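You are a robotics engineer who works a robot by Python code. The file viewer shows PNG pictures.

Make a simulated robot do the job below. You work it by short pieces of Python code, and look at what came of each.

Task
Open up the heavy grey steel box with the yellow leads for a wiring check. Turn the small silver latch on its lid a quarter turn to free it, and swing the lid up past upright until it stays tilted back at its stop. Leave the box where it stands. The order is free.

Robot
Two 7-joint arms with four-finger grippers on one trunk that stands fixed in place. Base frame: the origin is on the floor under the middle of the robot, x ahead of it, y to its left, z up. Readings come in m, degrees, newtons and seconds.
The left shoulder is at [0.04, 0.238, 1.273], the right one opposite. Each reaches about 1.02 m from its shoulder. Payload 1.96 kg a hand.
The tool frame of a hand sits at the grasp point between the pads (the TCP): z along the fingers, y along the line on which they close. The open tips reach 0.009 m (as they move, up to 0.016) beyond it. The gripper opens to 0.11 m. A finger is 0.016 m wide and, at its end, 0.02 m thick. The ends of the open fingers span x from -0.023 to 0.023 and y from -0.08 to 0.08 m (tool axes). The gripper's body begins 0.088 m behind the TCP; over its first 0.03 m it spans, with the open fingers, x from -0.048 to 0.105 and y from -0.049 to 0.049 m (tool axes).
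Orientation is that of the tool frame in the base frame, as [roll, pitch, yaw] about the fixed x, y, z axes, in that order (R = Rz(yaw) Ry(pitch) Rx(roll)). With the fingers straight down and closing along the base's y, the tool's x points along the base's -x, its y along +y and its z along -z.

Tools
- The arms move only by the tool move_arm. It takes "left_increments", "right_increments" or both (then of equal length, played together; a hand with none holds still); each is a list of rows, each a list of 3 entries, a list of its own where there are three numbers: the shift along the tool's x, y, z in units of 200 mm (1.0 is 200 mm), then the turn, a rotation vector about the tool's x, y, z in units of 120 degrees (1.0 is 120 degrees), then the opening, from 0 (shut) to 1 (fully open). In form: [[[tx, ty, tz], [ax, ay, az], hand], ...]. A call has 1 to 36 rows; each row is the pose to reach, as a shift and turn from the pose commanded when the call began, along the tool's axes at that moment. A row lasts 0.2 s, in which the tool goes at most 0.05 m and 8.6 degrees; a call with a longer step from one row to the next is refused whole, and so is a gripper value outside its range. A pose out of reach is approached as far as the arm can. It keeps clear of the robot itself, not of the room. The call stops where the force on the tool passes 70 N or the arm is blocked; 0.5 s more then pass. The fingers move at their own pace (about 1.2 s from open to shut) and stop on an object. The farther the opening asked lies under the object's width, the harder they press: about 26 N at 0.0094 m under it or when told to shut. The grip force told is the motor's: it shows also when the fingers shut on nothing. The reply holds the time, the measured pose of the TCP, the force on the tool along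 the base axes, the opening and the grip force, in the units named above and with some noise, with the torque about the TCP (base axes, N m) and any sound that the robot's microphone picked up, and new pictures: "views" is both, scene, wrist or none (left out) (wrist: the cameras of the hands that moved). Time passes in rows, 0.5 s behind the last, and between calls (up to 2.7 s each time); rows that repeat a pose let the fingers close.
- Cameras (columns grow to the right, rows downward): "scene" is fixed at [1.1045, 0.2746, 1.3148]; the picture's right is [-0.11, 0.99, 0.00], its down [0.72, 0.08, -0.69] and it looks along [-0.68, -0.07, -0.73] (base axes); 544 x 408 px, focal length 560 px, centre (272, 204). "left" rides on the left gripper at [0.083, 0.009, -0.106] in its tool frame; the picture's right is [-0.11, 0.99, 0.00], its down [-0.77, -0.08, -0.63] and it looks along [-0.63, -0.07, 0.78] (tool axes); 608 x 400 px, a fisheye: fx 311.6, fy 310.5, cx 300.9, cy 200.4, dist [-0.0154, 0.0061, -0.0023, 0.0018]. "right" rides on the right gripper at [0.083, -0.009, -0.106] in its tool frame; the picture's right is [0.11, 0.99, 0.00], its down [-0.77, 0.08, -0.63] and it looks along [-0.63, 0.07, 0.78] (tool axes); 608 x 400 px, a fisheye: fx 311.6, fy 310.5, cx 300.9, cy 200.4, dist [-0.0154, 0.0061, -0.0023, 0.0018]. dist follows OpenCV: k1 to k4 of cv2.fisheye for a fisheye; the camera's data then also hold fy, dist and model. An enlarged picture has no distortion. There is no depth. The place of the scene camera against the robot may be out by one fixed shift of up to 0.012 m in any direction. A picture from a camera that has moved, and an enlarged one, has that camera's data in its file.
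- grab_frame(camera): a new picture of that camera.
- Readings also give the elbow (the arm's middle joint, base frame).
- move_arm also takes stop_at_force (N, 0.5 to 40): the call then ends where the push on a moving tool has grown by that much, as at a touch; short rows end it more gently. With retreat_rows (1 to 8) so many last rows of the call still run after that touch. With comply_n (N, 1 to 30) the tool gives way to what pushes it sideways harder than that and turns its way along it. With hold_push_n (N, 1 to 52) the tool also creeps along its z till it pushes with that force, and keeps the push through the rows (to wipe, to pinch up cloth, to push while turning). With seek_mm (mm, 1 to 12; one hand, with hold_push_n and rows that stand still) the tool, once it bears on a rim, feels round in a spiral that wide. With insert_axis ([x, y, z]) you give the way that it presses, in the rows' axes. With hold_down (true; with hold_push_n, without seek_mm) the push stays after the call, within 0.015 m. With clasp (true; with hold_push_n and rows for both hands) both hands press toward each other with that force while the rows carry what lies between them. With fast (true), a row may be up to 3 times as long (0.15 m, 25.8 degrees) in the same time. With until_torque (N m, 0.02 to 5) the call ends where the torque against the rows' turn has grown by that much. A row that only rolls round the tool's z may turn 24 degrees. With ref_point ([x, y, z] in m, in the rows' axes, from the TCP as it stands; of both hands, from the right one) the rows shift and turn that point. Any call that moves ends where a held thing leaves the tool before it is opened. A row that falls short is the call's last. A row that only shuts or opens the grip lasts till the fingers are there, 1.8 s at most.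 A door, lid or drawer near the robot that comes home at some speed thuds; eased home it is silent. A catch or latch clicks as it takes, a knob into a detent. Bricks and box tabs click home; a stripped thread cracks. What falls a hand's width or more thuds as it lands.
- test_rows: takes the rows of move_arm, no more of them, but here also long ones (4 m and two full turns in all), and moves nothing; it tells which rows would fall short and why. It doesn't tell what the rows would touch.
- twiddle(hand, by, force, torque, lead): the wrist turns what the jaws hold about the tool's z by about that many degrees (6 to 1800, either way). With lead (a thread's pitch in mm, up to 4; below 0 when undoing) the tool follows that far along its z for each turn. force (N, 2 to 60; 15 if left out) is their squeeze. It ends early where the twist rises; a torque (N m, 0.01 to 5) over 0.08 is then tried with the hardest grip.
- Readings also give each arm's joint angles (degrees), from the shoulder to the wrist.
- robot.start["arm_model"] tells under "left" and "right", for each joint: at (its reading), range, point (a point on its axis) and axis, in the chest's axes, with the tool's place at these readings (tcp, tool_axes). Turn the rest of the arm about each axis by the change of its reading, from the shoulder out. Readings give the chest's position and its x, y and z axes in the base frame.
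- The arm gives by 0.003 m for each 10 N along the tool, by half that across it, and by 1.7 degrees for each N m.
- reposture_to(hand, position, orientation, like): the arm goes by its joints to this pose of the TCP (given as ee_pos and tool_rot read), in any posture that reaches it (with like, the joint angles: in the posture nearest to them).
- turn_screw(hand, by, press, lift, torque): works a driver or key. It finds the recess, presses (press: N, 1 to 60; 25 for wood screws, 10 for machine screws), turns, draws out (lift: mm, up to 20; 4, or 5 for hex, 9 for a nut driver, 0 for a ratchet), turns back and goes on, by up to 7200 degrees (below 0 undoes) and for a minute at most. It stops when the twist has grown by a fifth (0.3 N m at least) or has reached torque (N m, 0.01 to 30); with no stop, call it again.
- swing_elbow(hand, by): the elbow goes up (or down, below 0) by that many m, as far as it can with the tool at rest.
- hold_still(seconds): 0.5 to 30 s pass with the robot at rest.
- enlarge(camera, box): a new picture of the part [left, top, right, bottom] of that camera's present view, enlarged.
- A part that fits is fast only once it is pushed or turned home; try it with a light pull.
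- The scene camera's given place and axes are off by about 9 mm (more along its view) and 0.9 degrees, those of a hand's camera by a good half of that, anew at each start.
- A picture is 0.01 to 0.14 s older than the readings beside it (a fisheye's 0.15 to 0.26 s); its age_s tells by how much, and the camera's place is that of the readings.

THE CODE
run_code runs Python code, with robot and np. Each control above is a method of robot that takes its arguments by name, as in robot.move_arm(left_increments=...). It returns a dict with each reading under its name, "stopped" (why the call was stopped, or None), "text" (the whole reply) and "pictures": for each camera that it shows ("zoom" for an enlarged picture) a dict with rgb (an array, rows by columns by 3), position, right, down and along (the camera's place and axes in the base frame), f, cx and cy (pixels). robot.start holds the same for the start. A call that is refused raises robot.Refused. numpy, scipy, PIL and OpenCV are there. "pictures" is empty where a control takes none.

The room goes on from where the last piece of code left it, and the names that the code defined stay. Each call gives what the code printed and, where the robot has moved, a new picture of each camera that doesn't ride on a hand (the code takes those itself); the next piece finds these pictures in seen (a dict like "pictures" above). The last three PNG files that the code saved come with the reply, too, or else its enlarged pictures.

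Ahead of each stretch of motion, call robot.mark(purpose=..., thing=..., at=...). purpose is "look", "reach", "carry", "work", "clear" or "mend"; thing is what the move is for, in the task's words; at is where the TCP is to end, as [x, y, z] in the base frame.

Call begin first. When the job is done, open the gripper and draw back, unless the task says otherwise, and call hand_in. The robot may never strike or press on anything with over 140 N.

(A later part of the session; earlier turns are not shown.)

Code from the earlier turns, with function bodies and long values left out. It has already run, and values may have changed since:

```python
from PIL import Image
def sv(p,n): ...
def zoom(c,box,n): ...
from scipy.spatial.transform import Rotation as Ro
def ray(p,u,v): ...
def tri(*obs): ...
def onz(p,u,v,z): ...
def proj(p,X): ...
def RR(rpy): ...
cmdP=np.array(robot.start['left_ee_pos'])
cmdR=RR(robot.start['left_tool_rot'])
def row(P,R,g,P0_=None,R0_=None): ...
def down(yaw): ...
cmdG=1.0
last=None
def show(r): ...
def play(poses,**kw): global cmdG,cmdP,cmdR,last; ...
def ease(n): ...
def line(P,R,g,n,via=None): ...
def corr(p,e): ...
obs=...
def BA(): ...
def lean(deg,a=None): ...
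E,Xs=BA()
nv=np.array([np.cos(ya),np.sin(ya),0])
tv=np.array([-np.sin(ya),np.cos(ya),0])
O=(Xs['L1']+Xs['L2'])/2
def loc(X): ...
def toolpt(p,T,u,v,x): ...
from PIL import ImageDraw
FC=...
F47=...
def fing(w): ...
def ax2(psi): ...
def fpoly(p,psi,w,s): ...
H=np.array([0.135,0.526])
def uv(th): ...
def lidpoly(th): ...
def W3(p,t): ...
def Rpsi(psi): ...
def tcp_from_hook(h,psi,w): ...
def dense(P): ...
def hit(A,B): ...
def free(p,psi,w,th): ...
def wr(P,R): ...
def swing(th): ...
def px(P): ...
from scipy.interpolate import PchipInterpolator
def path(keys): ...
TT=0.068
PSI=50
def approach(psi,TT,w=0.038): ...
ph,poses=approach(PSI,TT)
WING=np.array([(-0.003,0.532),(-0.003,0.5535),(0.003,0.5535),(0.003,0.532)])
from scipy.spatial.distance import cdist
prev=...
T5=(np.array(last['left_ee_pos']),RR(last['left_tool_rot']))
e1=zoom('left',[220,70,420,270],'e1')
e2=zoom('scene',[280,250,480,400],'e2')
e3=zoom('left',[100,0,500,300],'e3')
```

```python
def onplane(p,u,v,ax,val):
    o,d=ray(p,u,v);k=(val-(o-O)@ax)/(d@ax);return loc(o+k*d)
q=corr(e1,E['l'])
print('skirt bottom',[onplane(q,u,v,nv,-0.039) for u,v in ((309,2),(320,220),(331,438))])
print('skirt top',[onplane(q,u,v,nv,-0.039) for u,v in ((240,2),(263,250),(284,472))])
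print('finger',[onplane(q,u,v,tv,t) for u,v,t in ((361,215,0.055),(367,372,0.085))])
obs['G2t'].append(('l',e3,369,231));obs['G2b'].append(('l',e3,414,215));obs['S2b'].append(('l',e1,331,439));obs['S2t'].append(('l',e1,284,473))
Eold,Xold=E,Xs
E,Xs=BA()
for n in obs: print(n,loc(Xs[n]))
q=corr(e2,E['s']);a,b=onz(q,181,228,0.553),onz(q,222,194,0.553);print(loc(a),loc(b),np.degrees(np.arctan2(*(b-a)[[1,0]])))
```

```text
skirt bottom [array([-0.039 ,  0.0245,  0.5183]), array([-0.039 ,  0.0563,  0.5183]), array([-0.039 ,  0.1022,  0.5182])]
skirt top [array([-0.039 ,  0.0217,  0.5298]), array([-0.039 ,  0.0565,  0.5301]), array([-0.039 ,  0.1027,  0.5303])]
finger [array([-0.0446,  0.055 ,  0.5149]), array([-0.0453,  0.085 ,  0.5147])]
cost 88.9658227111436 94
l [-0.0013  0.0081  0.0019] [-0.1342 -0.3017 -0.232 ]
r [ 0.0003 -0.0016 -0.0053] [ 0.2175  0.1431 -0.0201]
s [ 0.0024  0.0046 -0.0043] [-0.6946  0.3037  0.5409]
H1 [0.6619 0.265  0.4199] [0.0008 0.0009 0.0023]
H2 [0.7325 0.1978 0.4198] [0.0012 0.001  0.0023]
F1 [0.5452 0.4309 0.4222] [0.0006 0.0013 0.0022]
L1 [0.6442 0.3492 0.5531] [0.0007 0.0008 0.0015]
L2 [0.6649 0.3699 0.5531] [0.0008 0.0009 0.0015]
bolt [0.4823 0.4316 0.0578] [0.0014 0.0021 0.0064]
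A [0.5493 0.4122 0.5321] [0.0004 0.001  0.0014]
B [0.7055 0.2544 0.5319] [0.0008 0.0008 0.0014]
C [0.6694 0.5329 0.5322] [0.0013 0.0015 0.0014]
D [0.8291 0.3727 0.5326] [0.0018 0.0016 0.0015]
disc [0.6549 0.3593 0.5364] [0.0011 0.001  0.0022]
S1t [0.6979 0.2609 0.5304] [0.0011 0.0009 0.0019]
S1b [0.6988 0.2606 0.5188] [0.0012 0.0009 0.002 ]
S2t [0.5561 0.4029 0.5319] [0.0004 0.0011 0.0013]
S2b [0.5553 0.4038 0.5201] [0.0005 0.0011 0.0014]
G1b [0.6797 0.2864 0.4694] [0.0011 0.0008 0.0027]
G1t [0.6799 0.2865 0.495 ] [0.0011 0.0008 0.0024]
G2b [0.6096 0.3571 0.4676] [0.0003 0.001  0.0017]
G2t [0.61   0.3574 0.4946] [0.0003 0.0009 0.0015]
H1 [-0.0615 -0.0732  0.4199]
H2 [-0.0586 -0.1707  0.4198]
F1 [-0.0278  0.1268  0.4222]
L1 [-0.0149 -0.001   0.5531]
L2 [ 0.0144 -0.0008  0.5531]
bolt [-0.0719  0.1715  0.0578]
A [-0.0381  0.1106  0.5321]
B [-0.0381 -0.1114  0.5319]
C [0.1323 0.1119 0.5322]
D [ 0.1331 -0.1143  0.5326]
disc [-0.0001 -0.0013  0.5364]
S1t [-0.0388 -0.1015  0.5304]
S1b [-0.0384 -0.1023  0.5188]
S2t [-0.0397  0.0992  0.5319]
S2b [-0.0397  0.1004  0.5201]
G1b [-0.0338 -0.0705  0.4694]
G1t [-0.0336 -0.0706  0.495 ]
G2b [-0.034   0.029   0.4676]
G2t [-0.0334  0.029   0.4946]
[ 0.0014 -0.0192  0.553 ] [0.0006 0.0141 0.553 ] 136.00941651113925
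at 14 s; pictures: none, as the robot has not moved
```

```python
robot.mark(purpose='reach',thing='lid of the grey steel box (front edge)',at=(cmdP+0.011*nv).tolist())
Pc=cmdP.copy()
r=play([(Pc+d*nv+np.array([0,0,-0.0005]),cmdR,cmdG) for d in (0.004,0.007,0.009,0.0105)],stop_at_force=3)
T6=(np.array(last['left_ee_pos']),RR(last['left_tool_rot']));print(loc(T6[0]),loc(cmdP))
e1=zoom('left',[220,70,420,270],'e1')
```

```text
clock: 15.8
left_ee_pos: [0.5839, 0.3879, 0.5342]
left_tool_rot: [-130.0, 0.0, -44.8]
left_contact_force: [-0.9, -0.3, -0.9]
left_wrist_torque: [-0.04, 0.02, -0.01]
left_grip_width: 0.0377
left_grip_force: 4.2
left_joint angles: [12.3, -5.6, 18.0, 55.8, -51.9, -36.8, 168.6]
left_elbow: [0.1653, 0.2025, 0.8479]
left joints allow a turn about the tool's z of: [360.0, -10.0]
stopped in row 4 (left hand): the force on the tool changed by as much as was asked; the commanded pose now lies on the row's line, as far along as the tool got
[-0.0305  0.069   0.5342] [-0.0305  0.069   0.5342]
e1 {'position': array([0.5811, 0.2687, 0.5938]), 'right': array([-0.5255, -0.3767, -0.7629]), 'down': array([-0.8508,  0.242 ,  0.4666]), 'along': array([ 0.0088,  0.8941, -0.4477]), 'f': 849.5, 'cx': 241.2, 'cy': 403.1, 'age_s': 0.229} (608, 608, 3)
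at 16 s; pictures: scene, e1.png
```

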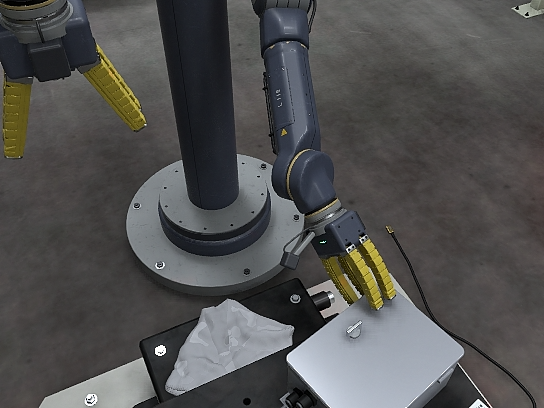

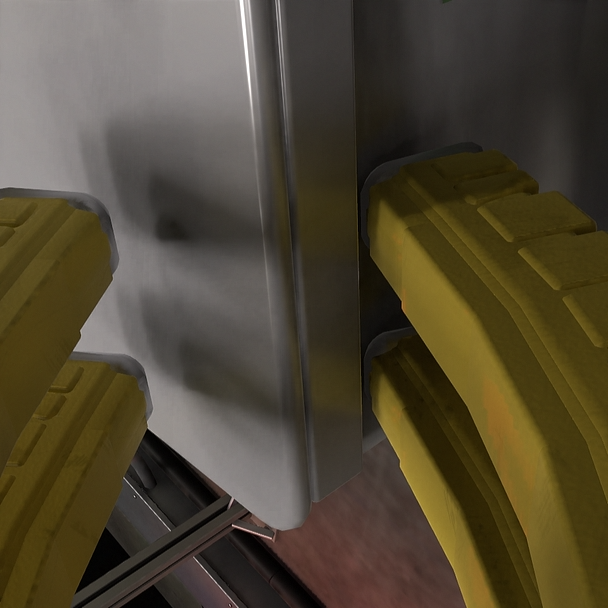

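```python
def swing(th):
    psi=np.interp(th,[0,12,30,60,85,95,105,112,120,130],[50,50,45,31,20,19,22,28,41,60])
    w=np.interp(th,[0,15,60,100,110,120,130],[0.038,0.037,0.021,0.021,0.024,0.034,0.05])
    u,v=uv(th);y,zz=ax2(psi)
    gam=90-psi-th
    uu=np.interp(gam,[-70,-35,0,25],[0.156,0.160,0.159,0.155]); vv=np.interp(gam,[-70,-35,0,25],[0.003,0.004,0.002,0.004])
    m=H+uu*u+vv*v
    return m-fing(w)[5,1]*zz,psi,w
print(swing(12))
TT=0.069
robot.mark(purpose='work',thing='lid of the grey steel box',at=W3(swing(110)[0],TT).tolist())
pts=[(-0.0305,0.538),(-0.0305,0.543),(-0.0305,0.548),(-0.0298,0.553),(-0.028,0.5578),(-0.0258,0.5624),(-0.0235,0.567)]
r=play([(W3(p,TT),cmdR,cmdG) for p in pts],stop_at_force=14)
T7=(np.array(last['left_ee_pos']),RR(last['left_tool_rot']));print(loc(T7[0]),loc(cmdP))
e1=zoom('left',[220,70,420,270],'e1')
e2=zoom('scene',[280,250,480,400],'e2')
e3=zoom('left',[100,0,500,300],'e3')
```

```text
(array([-0.0214,  0.5668]), np.float64(50.0), np.float64(0.0372))
clock: 17.6
left_ee_pos: [0.5877, 0.3934, 0.5663]
left_tool_rot: [-130.0, 0.0, -44.9]
left_contact_force: [-1.7, -1.9, -2.1]
left_wrist_torque: [-0.02, -0.02, -0.03]
left_grip_width: 0.0386
left_grip_force: 5.1
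left_joint angles: [11.6, -8.4, 22.1, 64.1, -44.5, -38.4, 156.0]
left_elbow: [0.159, 0.1865, 0.8486]
left joints allow a turn about the tool's z of: [360.0, -10.0]
[-0.024   0.0702  0.5663] [-0.0235  0.069   0.567 ]
e1 {'position': array([0.5857, 0.2727, 0.6263]), 'right': array([-0.5266, -0.3765, -0.7622]), 'down': array([-0.8501,  0.2424,  0.4675]), 'along': array([ 0.0087,  0.8941, -0.4477]), 'f': 849.5, 'cx': 241.2, 'cy': 403.1, 'age_s': 0.209} (608, 608, 3)
e2 {'position': array([1.1045, 0.2746, 1.3148]), 'right': array([-0.1051,  0.9945,  0.    ]), 'down': array([ 0.7228,  0.0764, -0.6868]), 'along': array([-0.683 , -0.0722, -0.7268]), 'f': 1524.5, 'cx': -21.8, 'cy': -125.1, 'age_s': 0.034} (408, 544, 3)
e3 {'position': array([0.5857, 0.2727, 0.6263]), 'right': array([-0.5266, -0.3765, -0.7622]), 'down': array([-0.8501,  0.2424,  0.4675]), 'along': array([ 0.0087,  0.8941, -0.4477]), 'f': 329.3, 'cx': 305.8, 'cy': 392.0, 'age_s': 0.209} (608, 608, 3)
at 18 s; pictures: scene, e1.png, e2.png, e3.png
```

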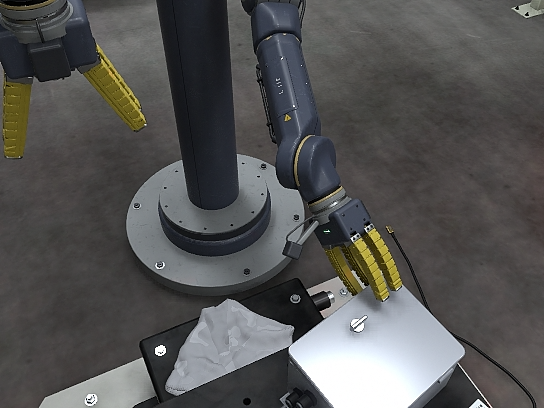

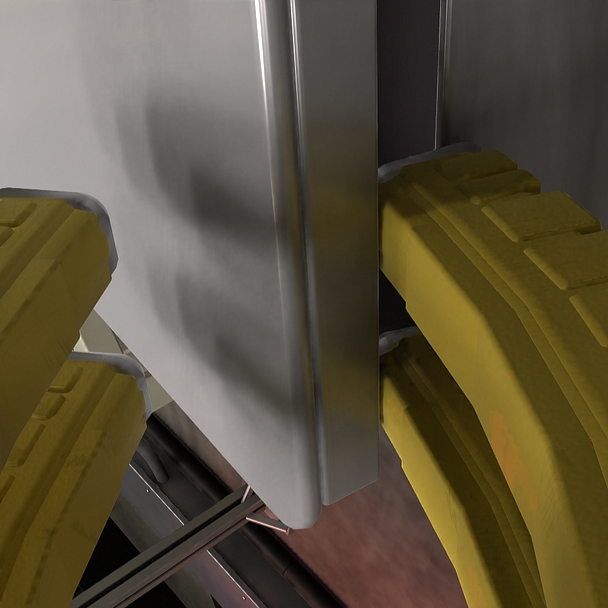

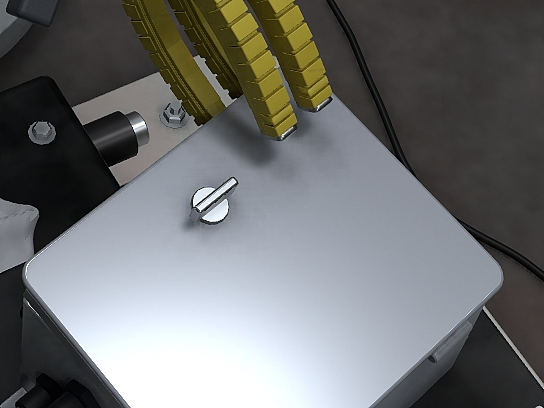

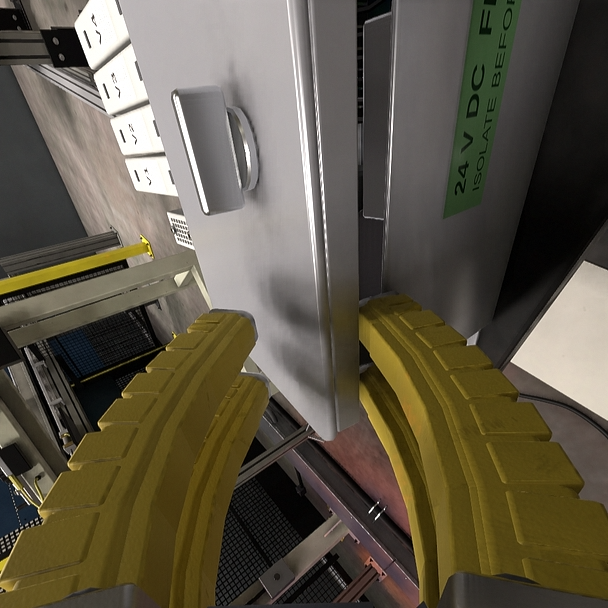

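```python
ths=[14,18,24,31,38,45,52,59,66,73,79,84,88,91.5,94.5,97,99,100]
poses=[]
for th in ths:
    p,psi,w=swing(th);poses.append((W3(p,TT),Rpsi(psi),(w-0.0013)/0.11))
for th in (30,60,90,100,105,110,115,120):
    p,psi,w=swing(th);print(th,free(p,psi,w,th),round(wr(W3(p,TT),Rpsi(psi)),4))
t=robot.test_rows(left_increments=[row(*p) for p in poses])['text'];print(t)
if 'every row' in t:
    r=play(poses)
    T8=(np.array(last['left_ee_pos']),RR(last['left_tool_rot']));print(loc(T8[0]),loc(cmdP))
    e1=zoom('left',[220,70,420,270],'e1')
    e2=zoom('scene',[300,225,544,408],'e2')
    e3=zoom('left',[100,0,500,300],'e3')
```

```text
30 (np.float64(28.0), np.float64(35.0)) 0.6741
60 (np.float64(57.5), np.float64(62.5)) 0.6745
90 (np.float64(86.5), np.float64(92.5)) 0.7426
100 (np.float64(97.0), np.float64(102.0)) 0.7641
105 (np.float64(102.0), np.float64(106.5)) 0.773
110 (np.float64(107.5), np.float64(111.0)) 0.7764
115 (np.float64(113.0), np.float64(116.0)) 0.777
120 (np.float64(119.0), np.float64(120.5)) 0.7795
every row is in reach
clock: 21.5
left_ee_pos: [0.7235, 0.5266, 0.6876]
left_tool_rot: [-159.4, -0.1, -45.3]
left_contact_force: [0.8, 0.2, -0.2]
left_wrist_torque: [-0.03, -0.03, 0.01]
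left_grip_width: 0.0218
left_grip_force: 4.1
left_joint angles: [44.5, 9.1, 32.6, 38.4, -3.0, -73.0, 129.8]
left_elbow: [0.3647, 0.3247, 0.9815]
left joints allow a turn about the tool's z of: [330.0, -60.0]
[0.1663 0.0694 0.6876] [0.1648 0.069  0.6871]
e1 {'position': array([0.749 , 0.4363, 0.7823]), 'right': array([-0.7372, -0.5792, -0.3479]), 'down': array([-0.6449,  0.4496,  0.6181]), 'along': array([-0.2016,  0.68  , -0.7049]), 'f': 849.5, 'cx': 241.2, 'cy': 403.1, 'age_s': 0.231} (608, 608, 3)
e2 {'position': array([1.1045, 0.2746, 1.3148]), 'right': array([-0.1051,  0.9945,  0.    ]), 'down': array([ 0.7228,  0.0764, -0.6868]), 'along': array([-0.683 , -0.0722, -0.7268]), 'f': 1249.6, 'cx': -62.4, 'cy': -46.8, 'age_s': 0.022} (408, 544, 3)
e3 {'position': array([0.749 , 0.4363, 0.7823]), 'right': array([-0.7372, -0.5792, -0.3479]), 'down': array([-0.6449,  0.4496,  0.6181]), 'along': array([-0.2016,  0.68  , -0.7049]), 'f': 329.3, 'cx': 305.8, 'cy': 392.0, 'age_s': 0.231} (608, 608, 3)
at 21 s; pictures: scene, e1.png, e2.png, e3.png
```

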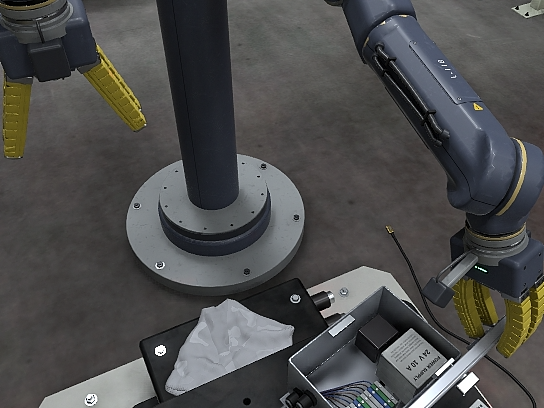

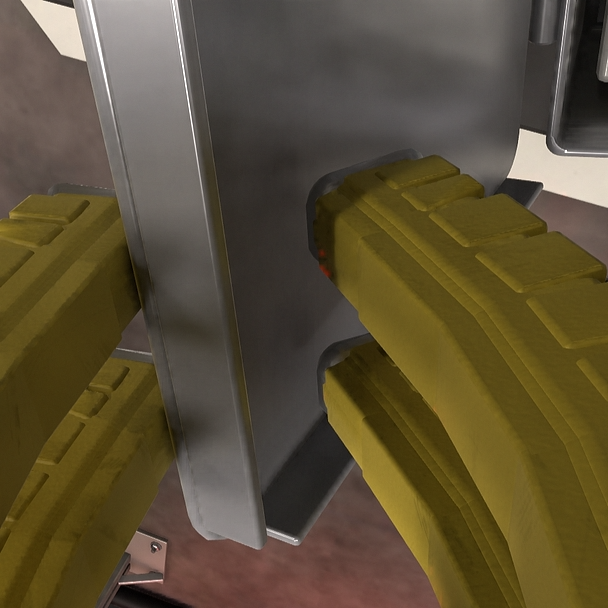

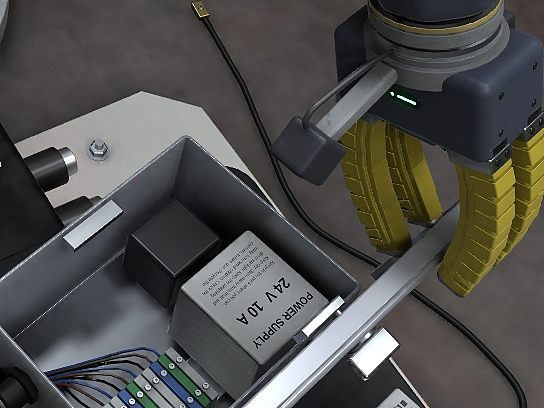

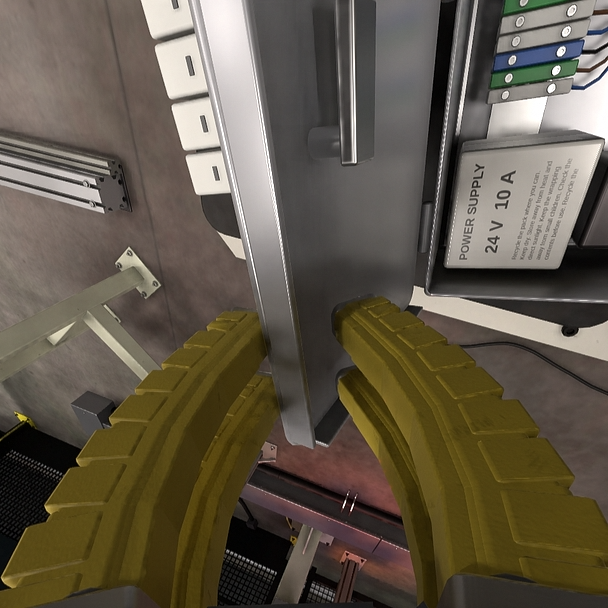

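```python
from scipy.optimize import brentq
def lidangle(p,u,v,uu,vv):
    o,d=ray(corr(p,E['l']),u,v);o2=loc(o)[[0,2]]-H;d2=np.array([d@nv,d[2]]);R=np.hypot(uu,vv)
    k=np.roots([d2@d2,2*o2@d2,o2@o2-R*R]).min();q=o2+k*d2
    return round(float(np.degrees(np.arctan2(q[1],-q[0])-np.arctan2(vv,uu))),1),loc(o+k*d)
print([lidangle(e1,u,v,0.174,-0.007) for u,v in ((190,2),(228,280),(262,547))])
print([lidangle(e1,u,v,0.172,0.0064) for u,v in ((72,2),(138,280),(192,520))])
print(tri((corr(e3,E['l']),349,163),(corr(e2,E['s']),340,298)))
```

```text
[(101.9, array([0.1639, 0.0179, 0.6977])), (101.9, array([0.1639, 0.0525, 0.6977])), (102.0, array([0.1643, 0.106 , 0.6977]))]
[(103.9, array([0.1827, 0.0194, 0.6914])), (103.5, array([0.1815, 0.0581, 0.6917])), (103.3, array([0.1807, 0.1098, 0.6919]))]
(array([0.7593, 0.4698, 0.6708]), array([0.0014, 0.0014]))
at 21 s; pictures: none, as the robot has not moved
```

```python
poses=[]
for th in np.arange(101.5,120.1,1.5):
    p,psi,w=swing(th);poses.append((W3(p,TT),Rpsi(psi),(w-0.0013)/0.11))
t=robot.test_rows(left_increments=[row(*p) for p in poses])['text'];print(t)
if 'every row' in t:
    robot.mark(purpose='work',thing='lid of the grey steel box',at=poses[-1][0].tolist())
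    r=play(poses,stop_at_force=2.5)
    T9=(np.array(last['left_ee_pos']),RR(last['left_tool_rot']));print(loc(T9[0]),loc(cmdP))
    e1=zoom('left',[220,70,420,270],'e1')
    e2=zoom('scene',[300,225,544,408],'e2')
    e3=zoom('left',[100,0,500,300],'e3')
```

```text
every row is in reach
clock: 24.1
left_ee_pos: [0.7462, 0.5497, 0.6757]
left_tool_rot: [-149.7, -0.5, -45.5]
left_contact_force: [1.6, 1.2, 1.2]
left_wrist_torque: [-0.04, -0.03, 0.01]
left_grip_width: 0.0295
left_grip_force: 5.0
left_joint angles: [45.0, 11.9, 26.3, 30.0, -9.4, -55.5, 131.9]
left_elbow: [0.3632, 0.3471, 0.9923]
left joints allow a turn about the tool's z of: [330.0, -50.0]
stopped in row 11 (left hand): the force on the tool changed by as much as was asked; the commanded pose now lies on the row's line, as far along as the tool got
[0.1986 0.0698 0.6757] [0.1986 0.0698 0.6757]
e1 {'position': array([0.7612, 0.4479, 0.7617]), 'right': array([-0.6848, -0.5288, -0.5013]), 'down': array([-0.7196,  0.3825,  0.5796]), 'along': array([-0.1147,  0.7576, -0.6425]), 'f': 849.5, 'cx': 241.2, 'cy': 403.1, 'age_s': 0.229} (608, 608, 3)
e2 {'position': array([1.1045, 0.2746, 1.3148]), 'right': array([-0.1051,  0.9945,  0.    ]), 'down': array([ 0.7228,  0.0764, -0.6868]), 'along': array([-0.683 , -0.0722, -0.7268]), 'f': 1249.6, 'cx': -62.4, 'cy': -46.8, 'age_s': 0.021} (408, 544, 3)
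e3 {'position': array([0.7612, 0.4479, 0.7617]), 'right': array([-0.6848, -0.5288, -0.5013]), 'down': array([-0.7196,  0.3825,  0.5796]), 'along': array([-0.1147,  0.7576, -0.6425]), 'f': 329.3, 'cx': 305.8, 'cy': 392.0, 'age_s': 0.229} (608, 608, 3)
at 24 s; pictures: scene, e1.png, e2.png, e3.png
```

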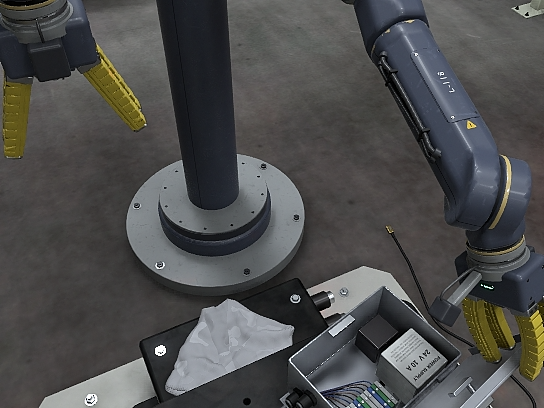

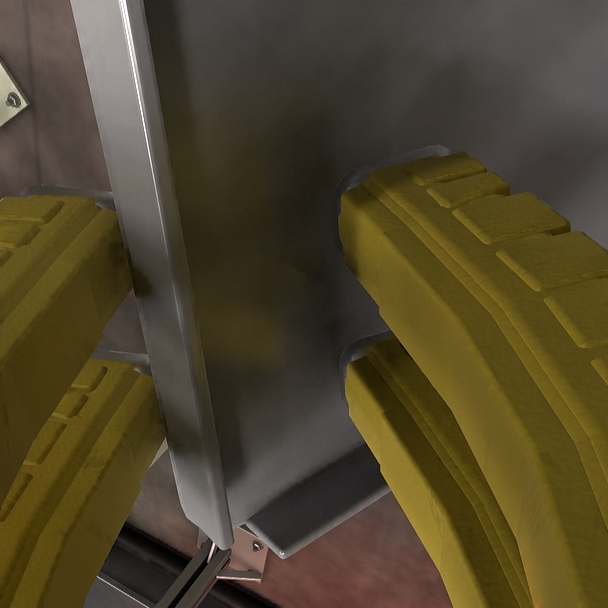

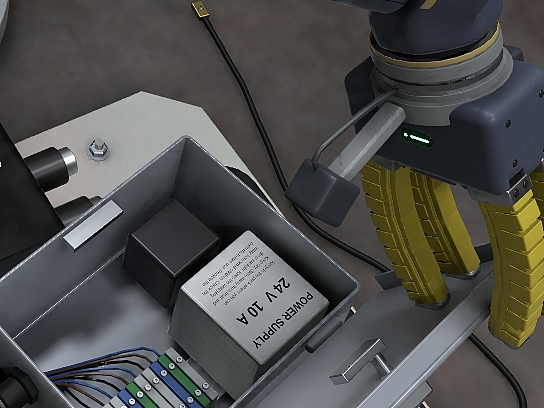

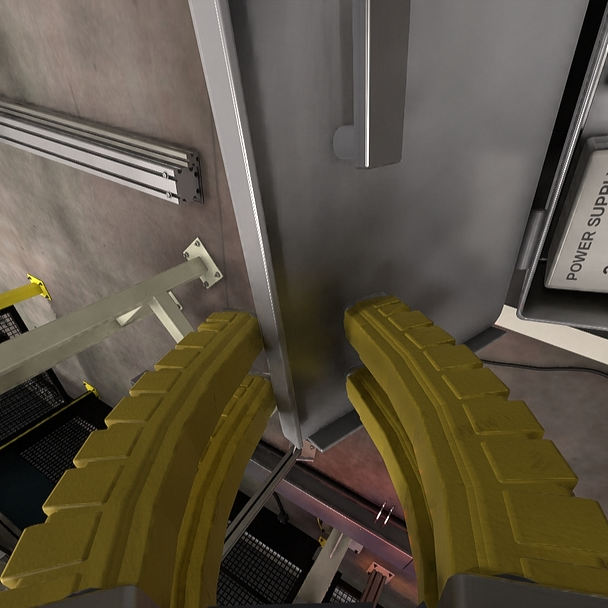

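```python
print([lidangle(e1,u,v,0.174,-0.007) for u,v in ((127,2),(180,280),(226,547))])
print([lidangle(e1,u,v,0.174,0.005) for u,v in ((70,2),(132,280),(185,515))])
F=np.array([robot.grab_frame(camera='left').get('left_contact_force',[np.nan]*3) for i in range(1)]);print(F)
l=loc(T9[0]);print(free(l[[0,2]],30.3,0.0295,114),wr(*T9))
g1=zoom('left',[215,170,315,270],'g1')
g2=zoom('scene',[465,335,544,408],'g2')
pr=robot.grab_frame(camera='right')['pictures']['right']
g3=zoom('right',[370,150,540,320],'g3')
```

```text
[(115.0, array([0.2021, 0.0167, 0.6867])), (114.6, array([0.2011, 0.0517, 0.6871])), (114.7, array([0.2012, 0.1055, 0.6871]))]
[(116.4, array([0.217 , 0.019 , 0.6796])), (116.1, array([0.2162, 0.0588, 0.68  ])), (115.7, array([0.2149, 0.1096, 0.6807]))]
[[nan nan nan]]
(np.float64(111.0), np.float64(115.0)) 0.776048667759945
g1 {'position': array([0.7612, 0.4479, 0.7617]), 'right': array([-0.6848, -0.5288, -0.5013]), 'down': array([-0.7196,  0.3825,  0.5796]), 'along': array([-0.1147,  0.7576, -0.6425]), 'f': 1812.1, 'cx': 523.6, 'cy': 182.8, 'age_s': 0.229} (608, 608, 3)
g2 {'position': array([1.1045, 0.2746, 1.3148]), 'right': array([-0.1051,  0.9945,  0.    ]), 'down': array([ 0.7228,  0.0764, -0.6868]), 'along': array([-0.683 , -0.0722, -0.7268]), 'f': 3132.6, 'cx': -976.2, 'cy': -732.2, 'age_s': 0.021} (408, 544, 3)
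g3 {'position': array([ 0.5567, -0.0424,  1.0045]), 'right': array([-0.5306,  0.8476, -0.0006]), 'down': array([0.6575, 0.4121, 0.6308]), 'along': array([ 0.535 ,  0.3344, -0.7759]), 'f': 738.0, 'cx': -167.3, 'cy': 186.5, 'age_s': 0.188} (608, 608, 3)
at 24 s; pictures: g1.png, g2.png, g3.png
```

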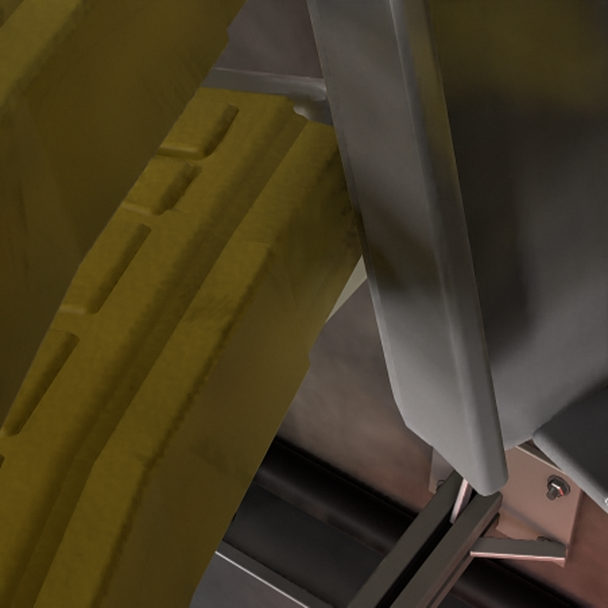

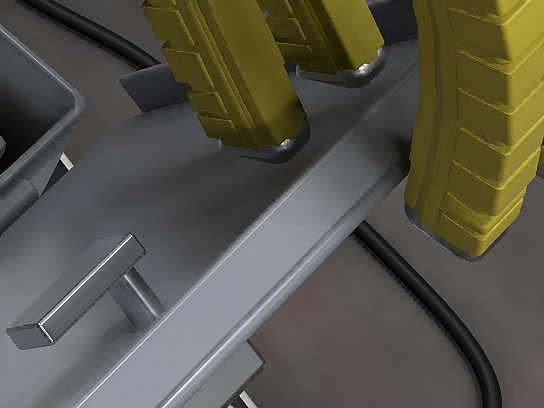

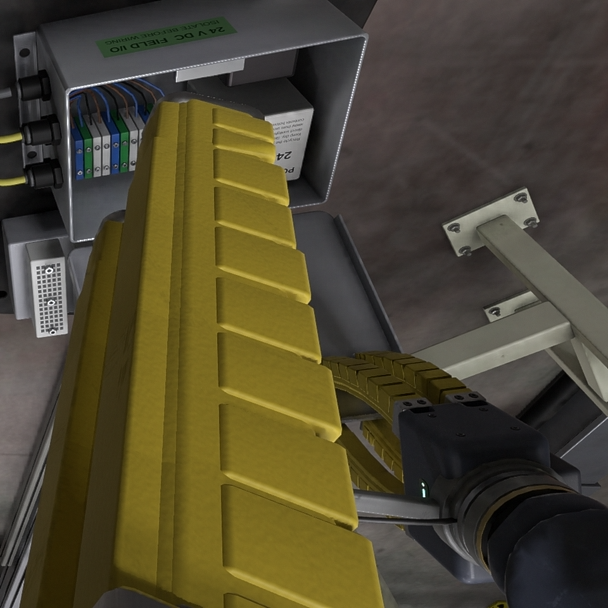

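```python
FO=np.array([(0.0245,-0.089),(0.029,-0.075),(0.036,-0.055),(0.043,-0.035),(0.0495,-0.015),(0.056,0.006),(0.059,0.009),(0.076,0.003),(0.069,-0.028),(0.062,-0.05),(0.055,-0.072),(0.049,-0.092)])
def fing(w):
    ws=[0.005,0.0476,0.11];Fs=[FC,F47,FO]
    return sum(Fs[i]*np.prod([(w-ws[j])/(ws[i]-ws[j]) for j in range(3) if j!=i]) for i in range(3))
p0=loc(cmdP)[[0,2]]
tip0=fpoly(p0,30.3,0.0295,-1)[5];u,v=uv(115);print((tip0-H)@u,(tip0-H)@v)
u0,v0=(tip0-H)@u,(tip0-H)@v
def ease_pose(th):
    psi=np.interp(th,[115,122,130],[30.3,33,45]);w=np.interp(th,[115,122,130],[0.0295,0.062,0.085])
    u,v=uv(th);y,zz=ax2(psi);c=fing(w)[5]
    tip=H+(u0+np.interp(th,[115,122,130],[0,0.002,0.004]))*u+v0*v
    return tip+c[0]*y-c[1]*zz,psi,w
im=Image.new('RGB',(1200,1000),'white');dr=ImageDraw.Draw(im)
def px(P): return [(float((q[0]-0.08)*6000),float((0.78-q[1])*6000)) for q in P]
for th,c in ((115,'red'),(118.5,'green'),(122,'blue')):
    p,psi,w=ease_pose(th);print(th,p,psi,w,free(p,psi,w,th),wr(W3(p,TT),Rpsi(psi)))
    dr.polygon(px(lidpoly(th)),outline=c)
    for s in (1,-1): dr.polygon(px(fpoly(p,psi,w,s)),outline=c)
im.save('plan.png')
```

```text
0.17069995709975266 0.008462047135650134
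115 [0.1986 0.6757] 30.3 0.0295 (np.float64(111.0), np.float64(115.5)) 0.7770805209216342
118.5 [0.2003 0.6684] 31.65 0.04575 (np.float64(111.5), np.float64(119.0)) 0.7800075412116128
122 [0.2023 0.6592] 33.0 0.062 (np.float64(112.5), np.float64(123.0)) 0.7845325137865807
at 24 s; pictures: plan.png
```

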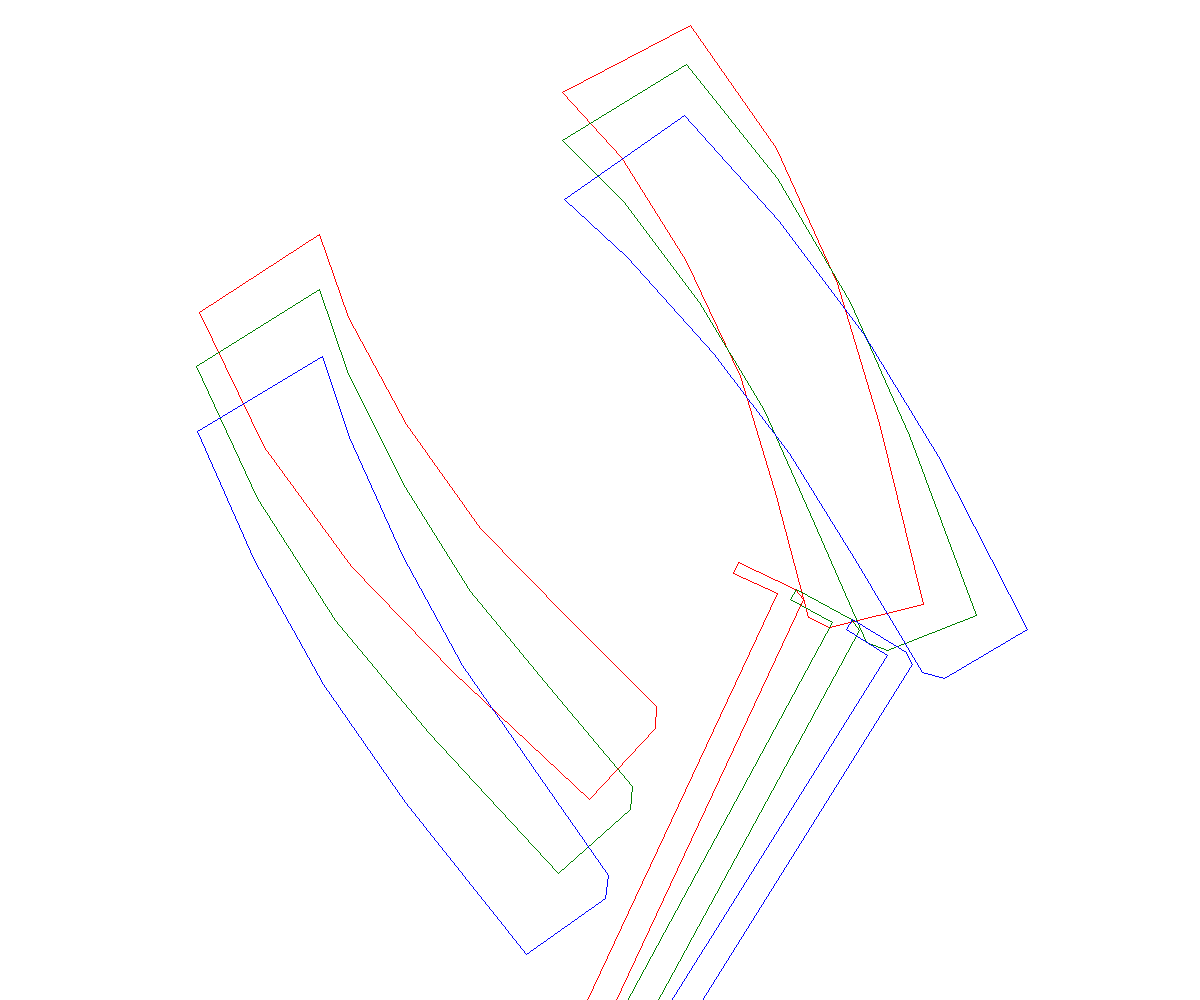

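```python
poses=[]
ths=[115.3,116.4,117.6,118.8,120,121.2,122]
for i,th in enumerate(ths):
    p,psi,_=ease_pose(th);w=ease_pose(min(th+1.2,122))[2];poses.append((W3(p,0.0695),Rpsi(psi),(w-0.0013)/0.11))
t=robot.test_rows(left_increments=[row(*p) for p in poses])['text'];print(t)
if 'every row' in t:
    robot.mark(purpose='work',thing='lid of the grey steel box',at=poses[-1][0].tolist())
    r=play(poses,stop_at_force=8)
    T10=(np.array(last['left_ee_pos']),RR(last['left_tool_rot']));print(loc(T10[0]),loc(cmdP))
    h1=zoom('left',[200,70,400,270],'h1')
    h2=zoom('scene',[465,335,544,408],'h2')
    h3=zoom('left',[100,0,500,300],'h3')
```

```text
every row is in reach
clock: 25.9
left_ee_pos: [0.7508, 0.5517, 0.6586]
left_tool_rot: [-147.2, 0.1, -45.3]
left_contact_force: [-0.1, 1.0, -0.4]
left_wrist_torque: [-0.03, -0.03, 0.03]
left_grip_width: 0.062
left_grip_force: 3.0
left_joint angles: [47.4, 13.6, 22.2, 20.0, -15.5, -46.0, 136.6]
left_elbow: [0.3756, 0.3553, 1.0058]
left joints allow a turn about the tool's z of: [330.0, -40.0]
[0.2033 0.068  0.6586] [0.2023 0.0695 0.6592]
h1 {'position': array([0.7628, 0.4478, 0.741 ]), 'right': array([-0.6701, -0.5092, -0.5401]), 'down': array([-0.7356,  0.3579,  0.5751]), 'along': array([-0.0995,  0.7827, -0.6144]), 'f': 853.2, 'cx': 306.7, 'cy': 401.6, 'age_s': 0.233} (608, 608, 3)
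h2 {'position': array([1.1045, 0.2746, 1.3148]), 'right': array([-0.1051,  0.9945,  0.    ]), 'down': array([ 0.7228,  0.0764, -0.6868]), 'along': array([-0.683 , -0.0722, -0.7268]), 'f': 3132.6, 'cx': -976.2, 'cy': -732.2, 'age_s': 0.025} (408, 544, 3)
h3 {'position': array([0.7628, 0.4478, 0.741 ]), 'right': array([-0.6701, -0.5092, -0.5401]), 'down': array([-0.7356,  0.3579,  0.5751]), 'along': array([-0.0995,  0.7827, -0.6144]), 'f': 329.3, 'cx': 305.8, 'cy': 392.0, 'age_s': 0.233} (608, 608, 3)
at 26 s; pictures: scene, h1.png, h2.png, h3.png
```

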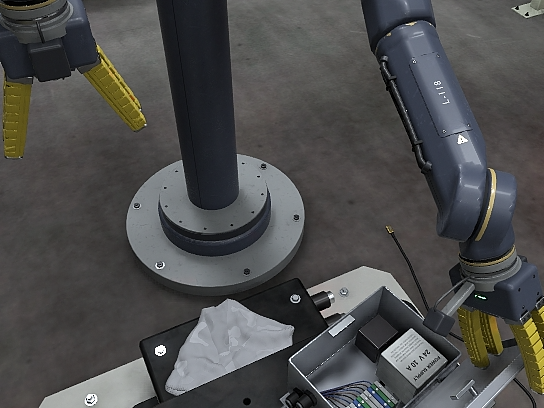

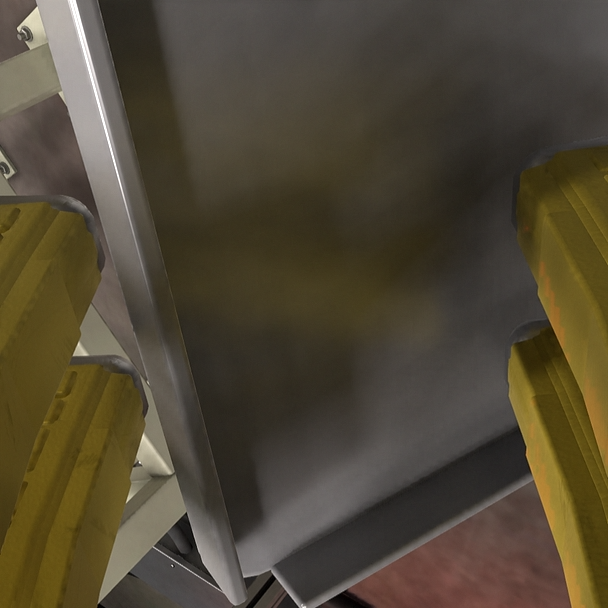

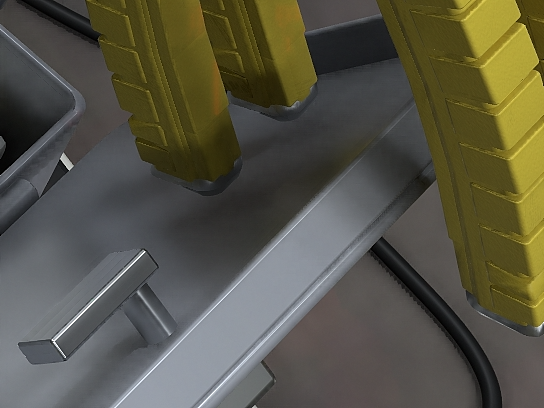

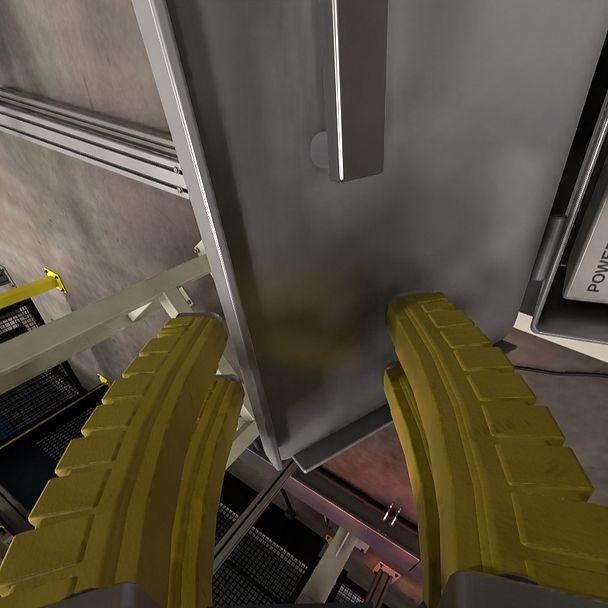

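```python
print([lidangle(h1,u,v,0.174,-0.007) for u,v in ((92,2),(168,300),(240,602))])
p0=loc(cmdP)[[0,2]]
Pe=W3(p0+[-0.075,0.14],0.0695)
poses=line(Pe,cmdR,1.0,7)
t=robot.test_rows(left_increments=[row(*p) for p in poses])['text'];print(t)
if 'every row' in t:
    robot.mark(purpose='clear',thing='lid of the grey steel box',at=Pe.tolist())
    r=play(poses)
    k1=zoom('scene',[465,335,544,408],'k1')
    k2=zoom('right',[350,100,510,260],'k2')
    k3=zoom('left',[100,0,500,300],'k3')
```

```text
[(115.8, array([0.2044, 0.0122, 0.6857])), (115.7, array([0.204 , 0.0451, 0.6859])), (116.2, array([0.2057, 0.1041, 0.6852]))]
every row is in reach
clock: 27.7
left_ee_pos: [0.6941, 0.4998, 0.799]
left_tool_rot: [-147.1, 0.0, -45.5]
left_contact_force: [0.9, 0.5, 0.0]
left_wrist_torque: [0.0, -0.02, 0.01]
left_grip_width: 0.11
left_grip_force: 0.1
left_joint angles: [35.3, -2.9, 34.0, 77.7, -2.5, -87.1, 126.2]
left_elbow: [0.3185, 0.2345, 0.9264]
left joints allow a turn about the tool's z of: [360.0, -160.0]
k1 {'position': array([1.1045, 0.2746, 1.3148]), 'right': array([-0.1051,  0.9945,  0.    ]), 'down': array([ 0.7228,  0.0764, -0.6868]), 'along': array([-0.683 , -0.0722, -0.7268]), 'f': 3132.6, 'cx': -976.2, 'cy': -732.2, 'age_s': 0.019} (408, 544, 3)
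k2 {'position': array([ 0.5568, -0.0424,  1.0045]), 'right': array([-0.5306,  0.8476, -0.0005]), 'down': array([0.6576, 0.4121, 0.6307]), 'along': array([ 0.5348,  0.3344, -0.776 ]), 'f': 893.6, 'cx': -142.3, 'cy': 380.4, 'age_s': 0.186} (608, 608, 3)
k3 {'position': array([0.7073, 0.3935, 0.8819]), 'right': array([-0.6701, -0.5085, -0.5408]), 'down': array([-0.7357,  0.3587,  0.5745]), 'along': array([-0.0981,  0.7828, -0.6145]), 'f': 329.3, 'cx': 305.8, 'cy': 392.0, 'age_s': 0.227} (608, 608, 3)
at 28 s; pictures: scene, k1.png, k2.png, k3.png
```

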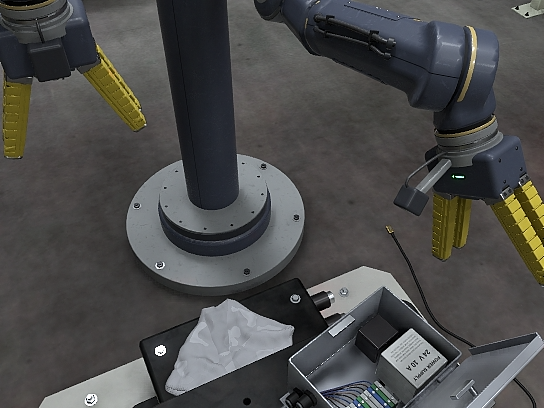

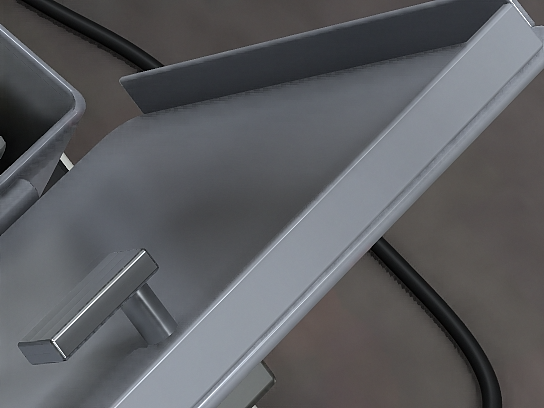

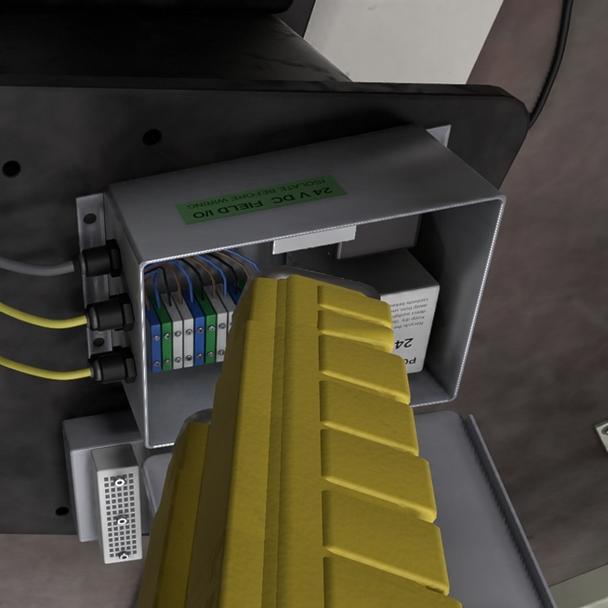

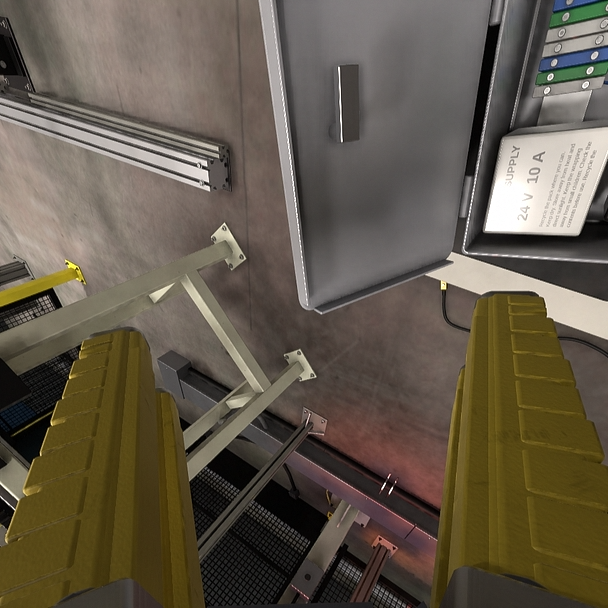

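Request:
hand_in()

```text
Handed in.
```

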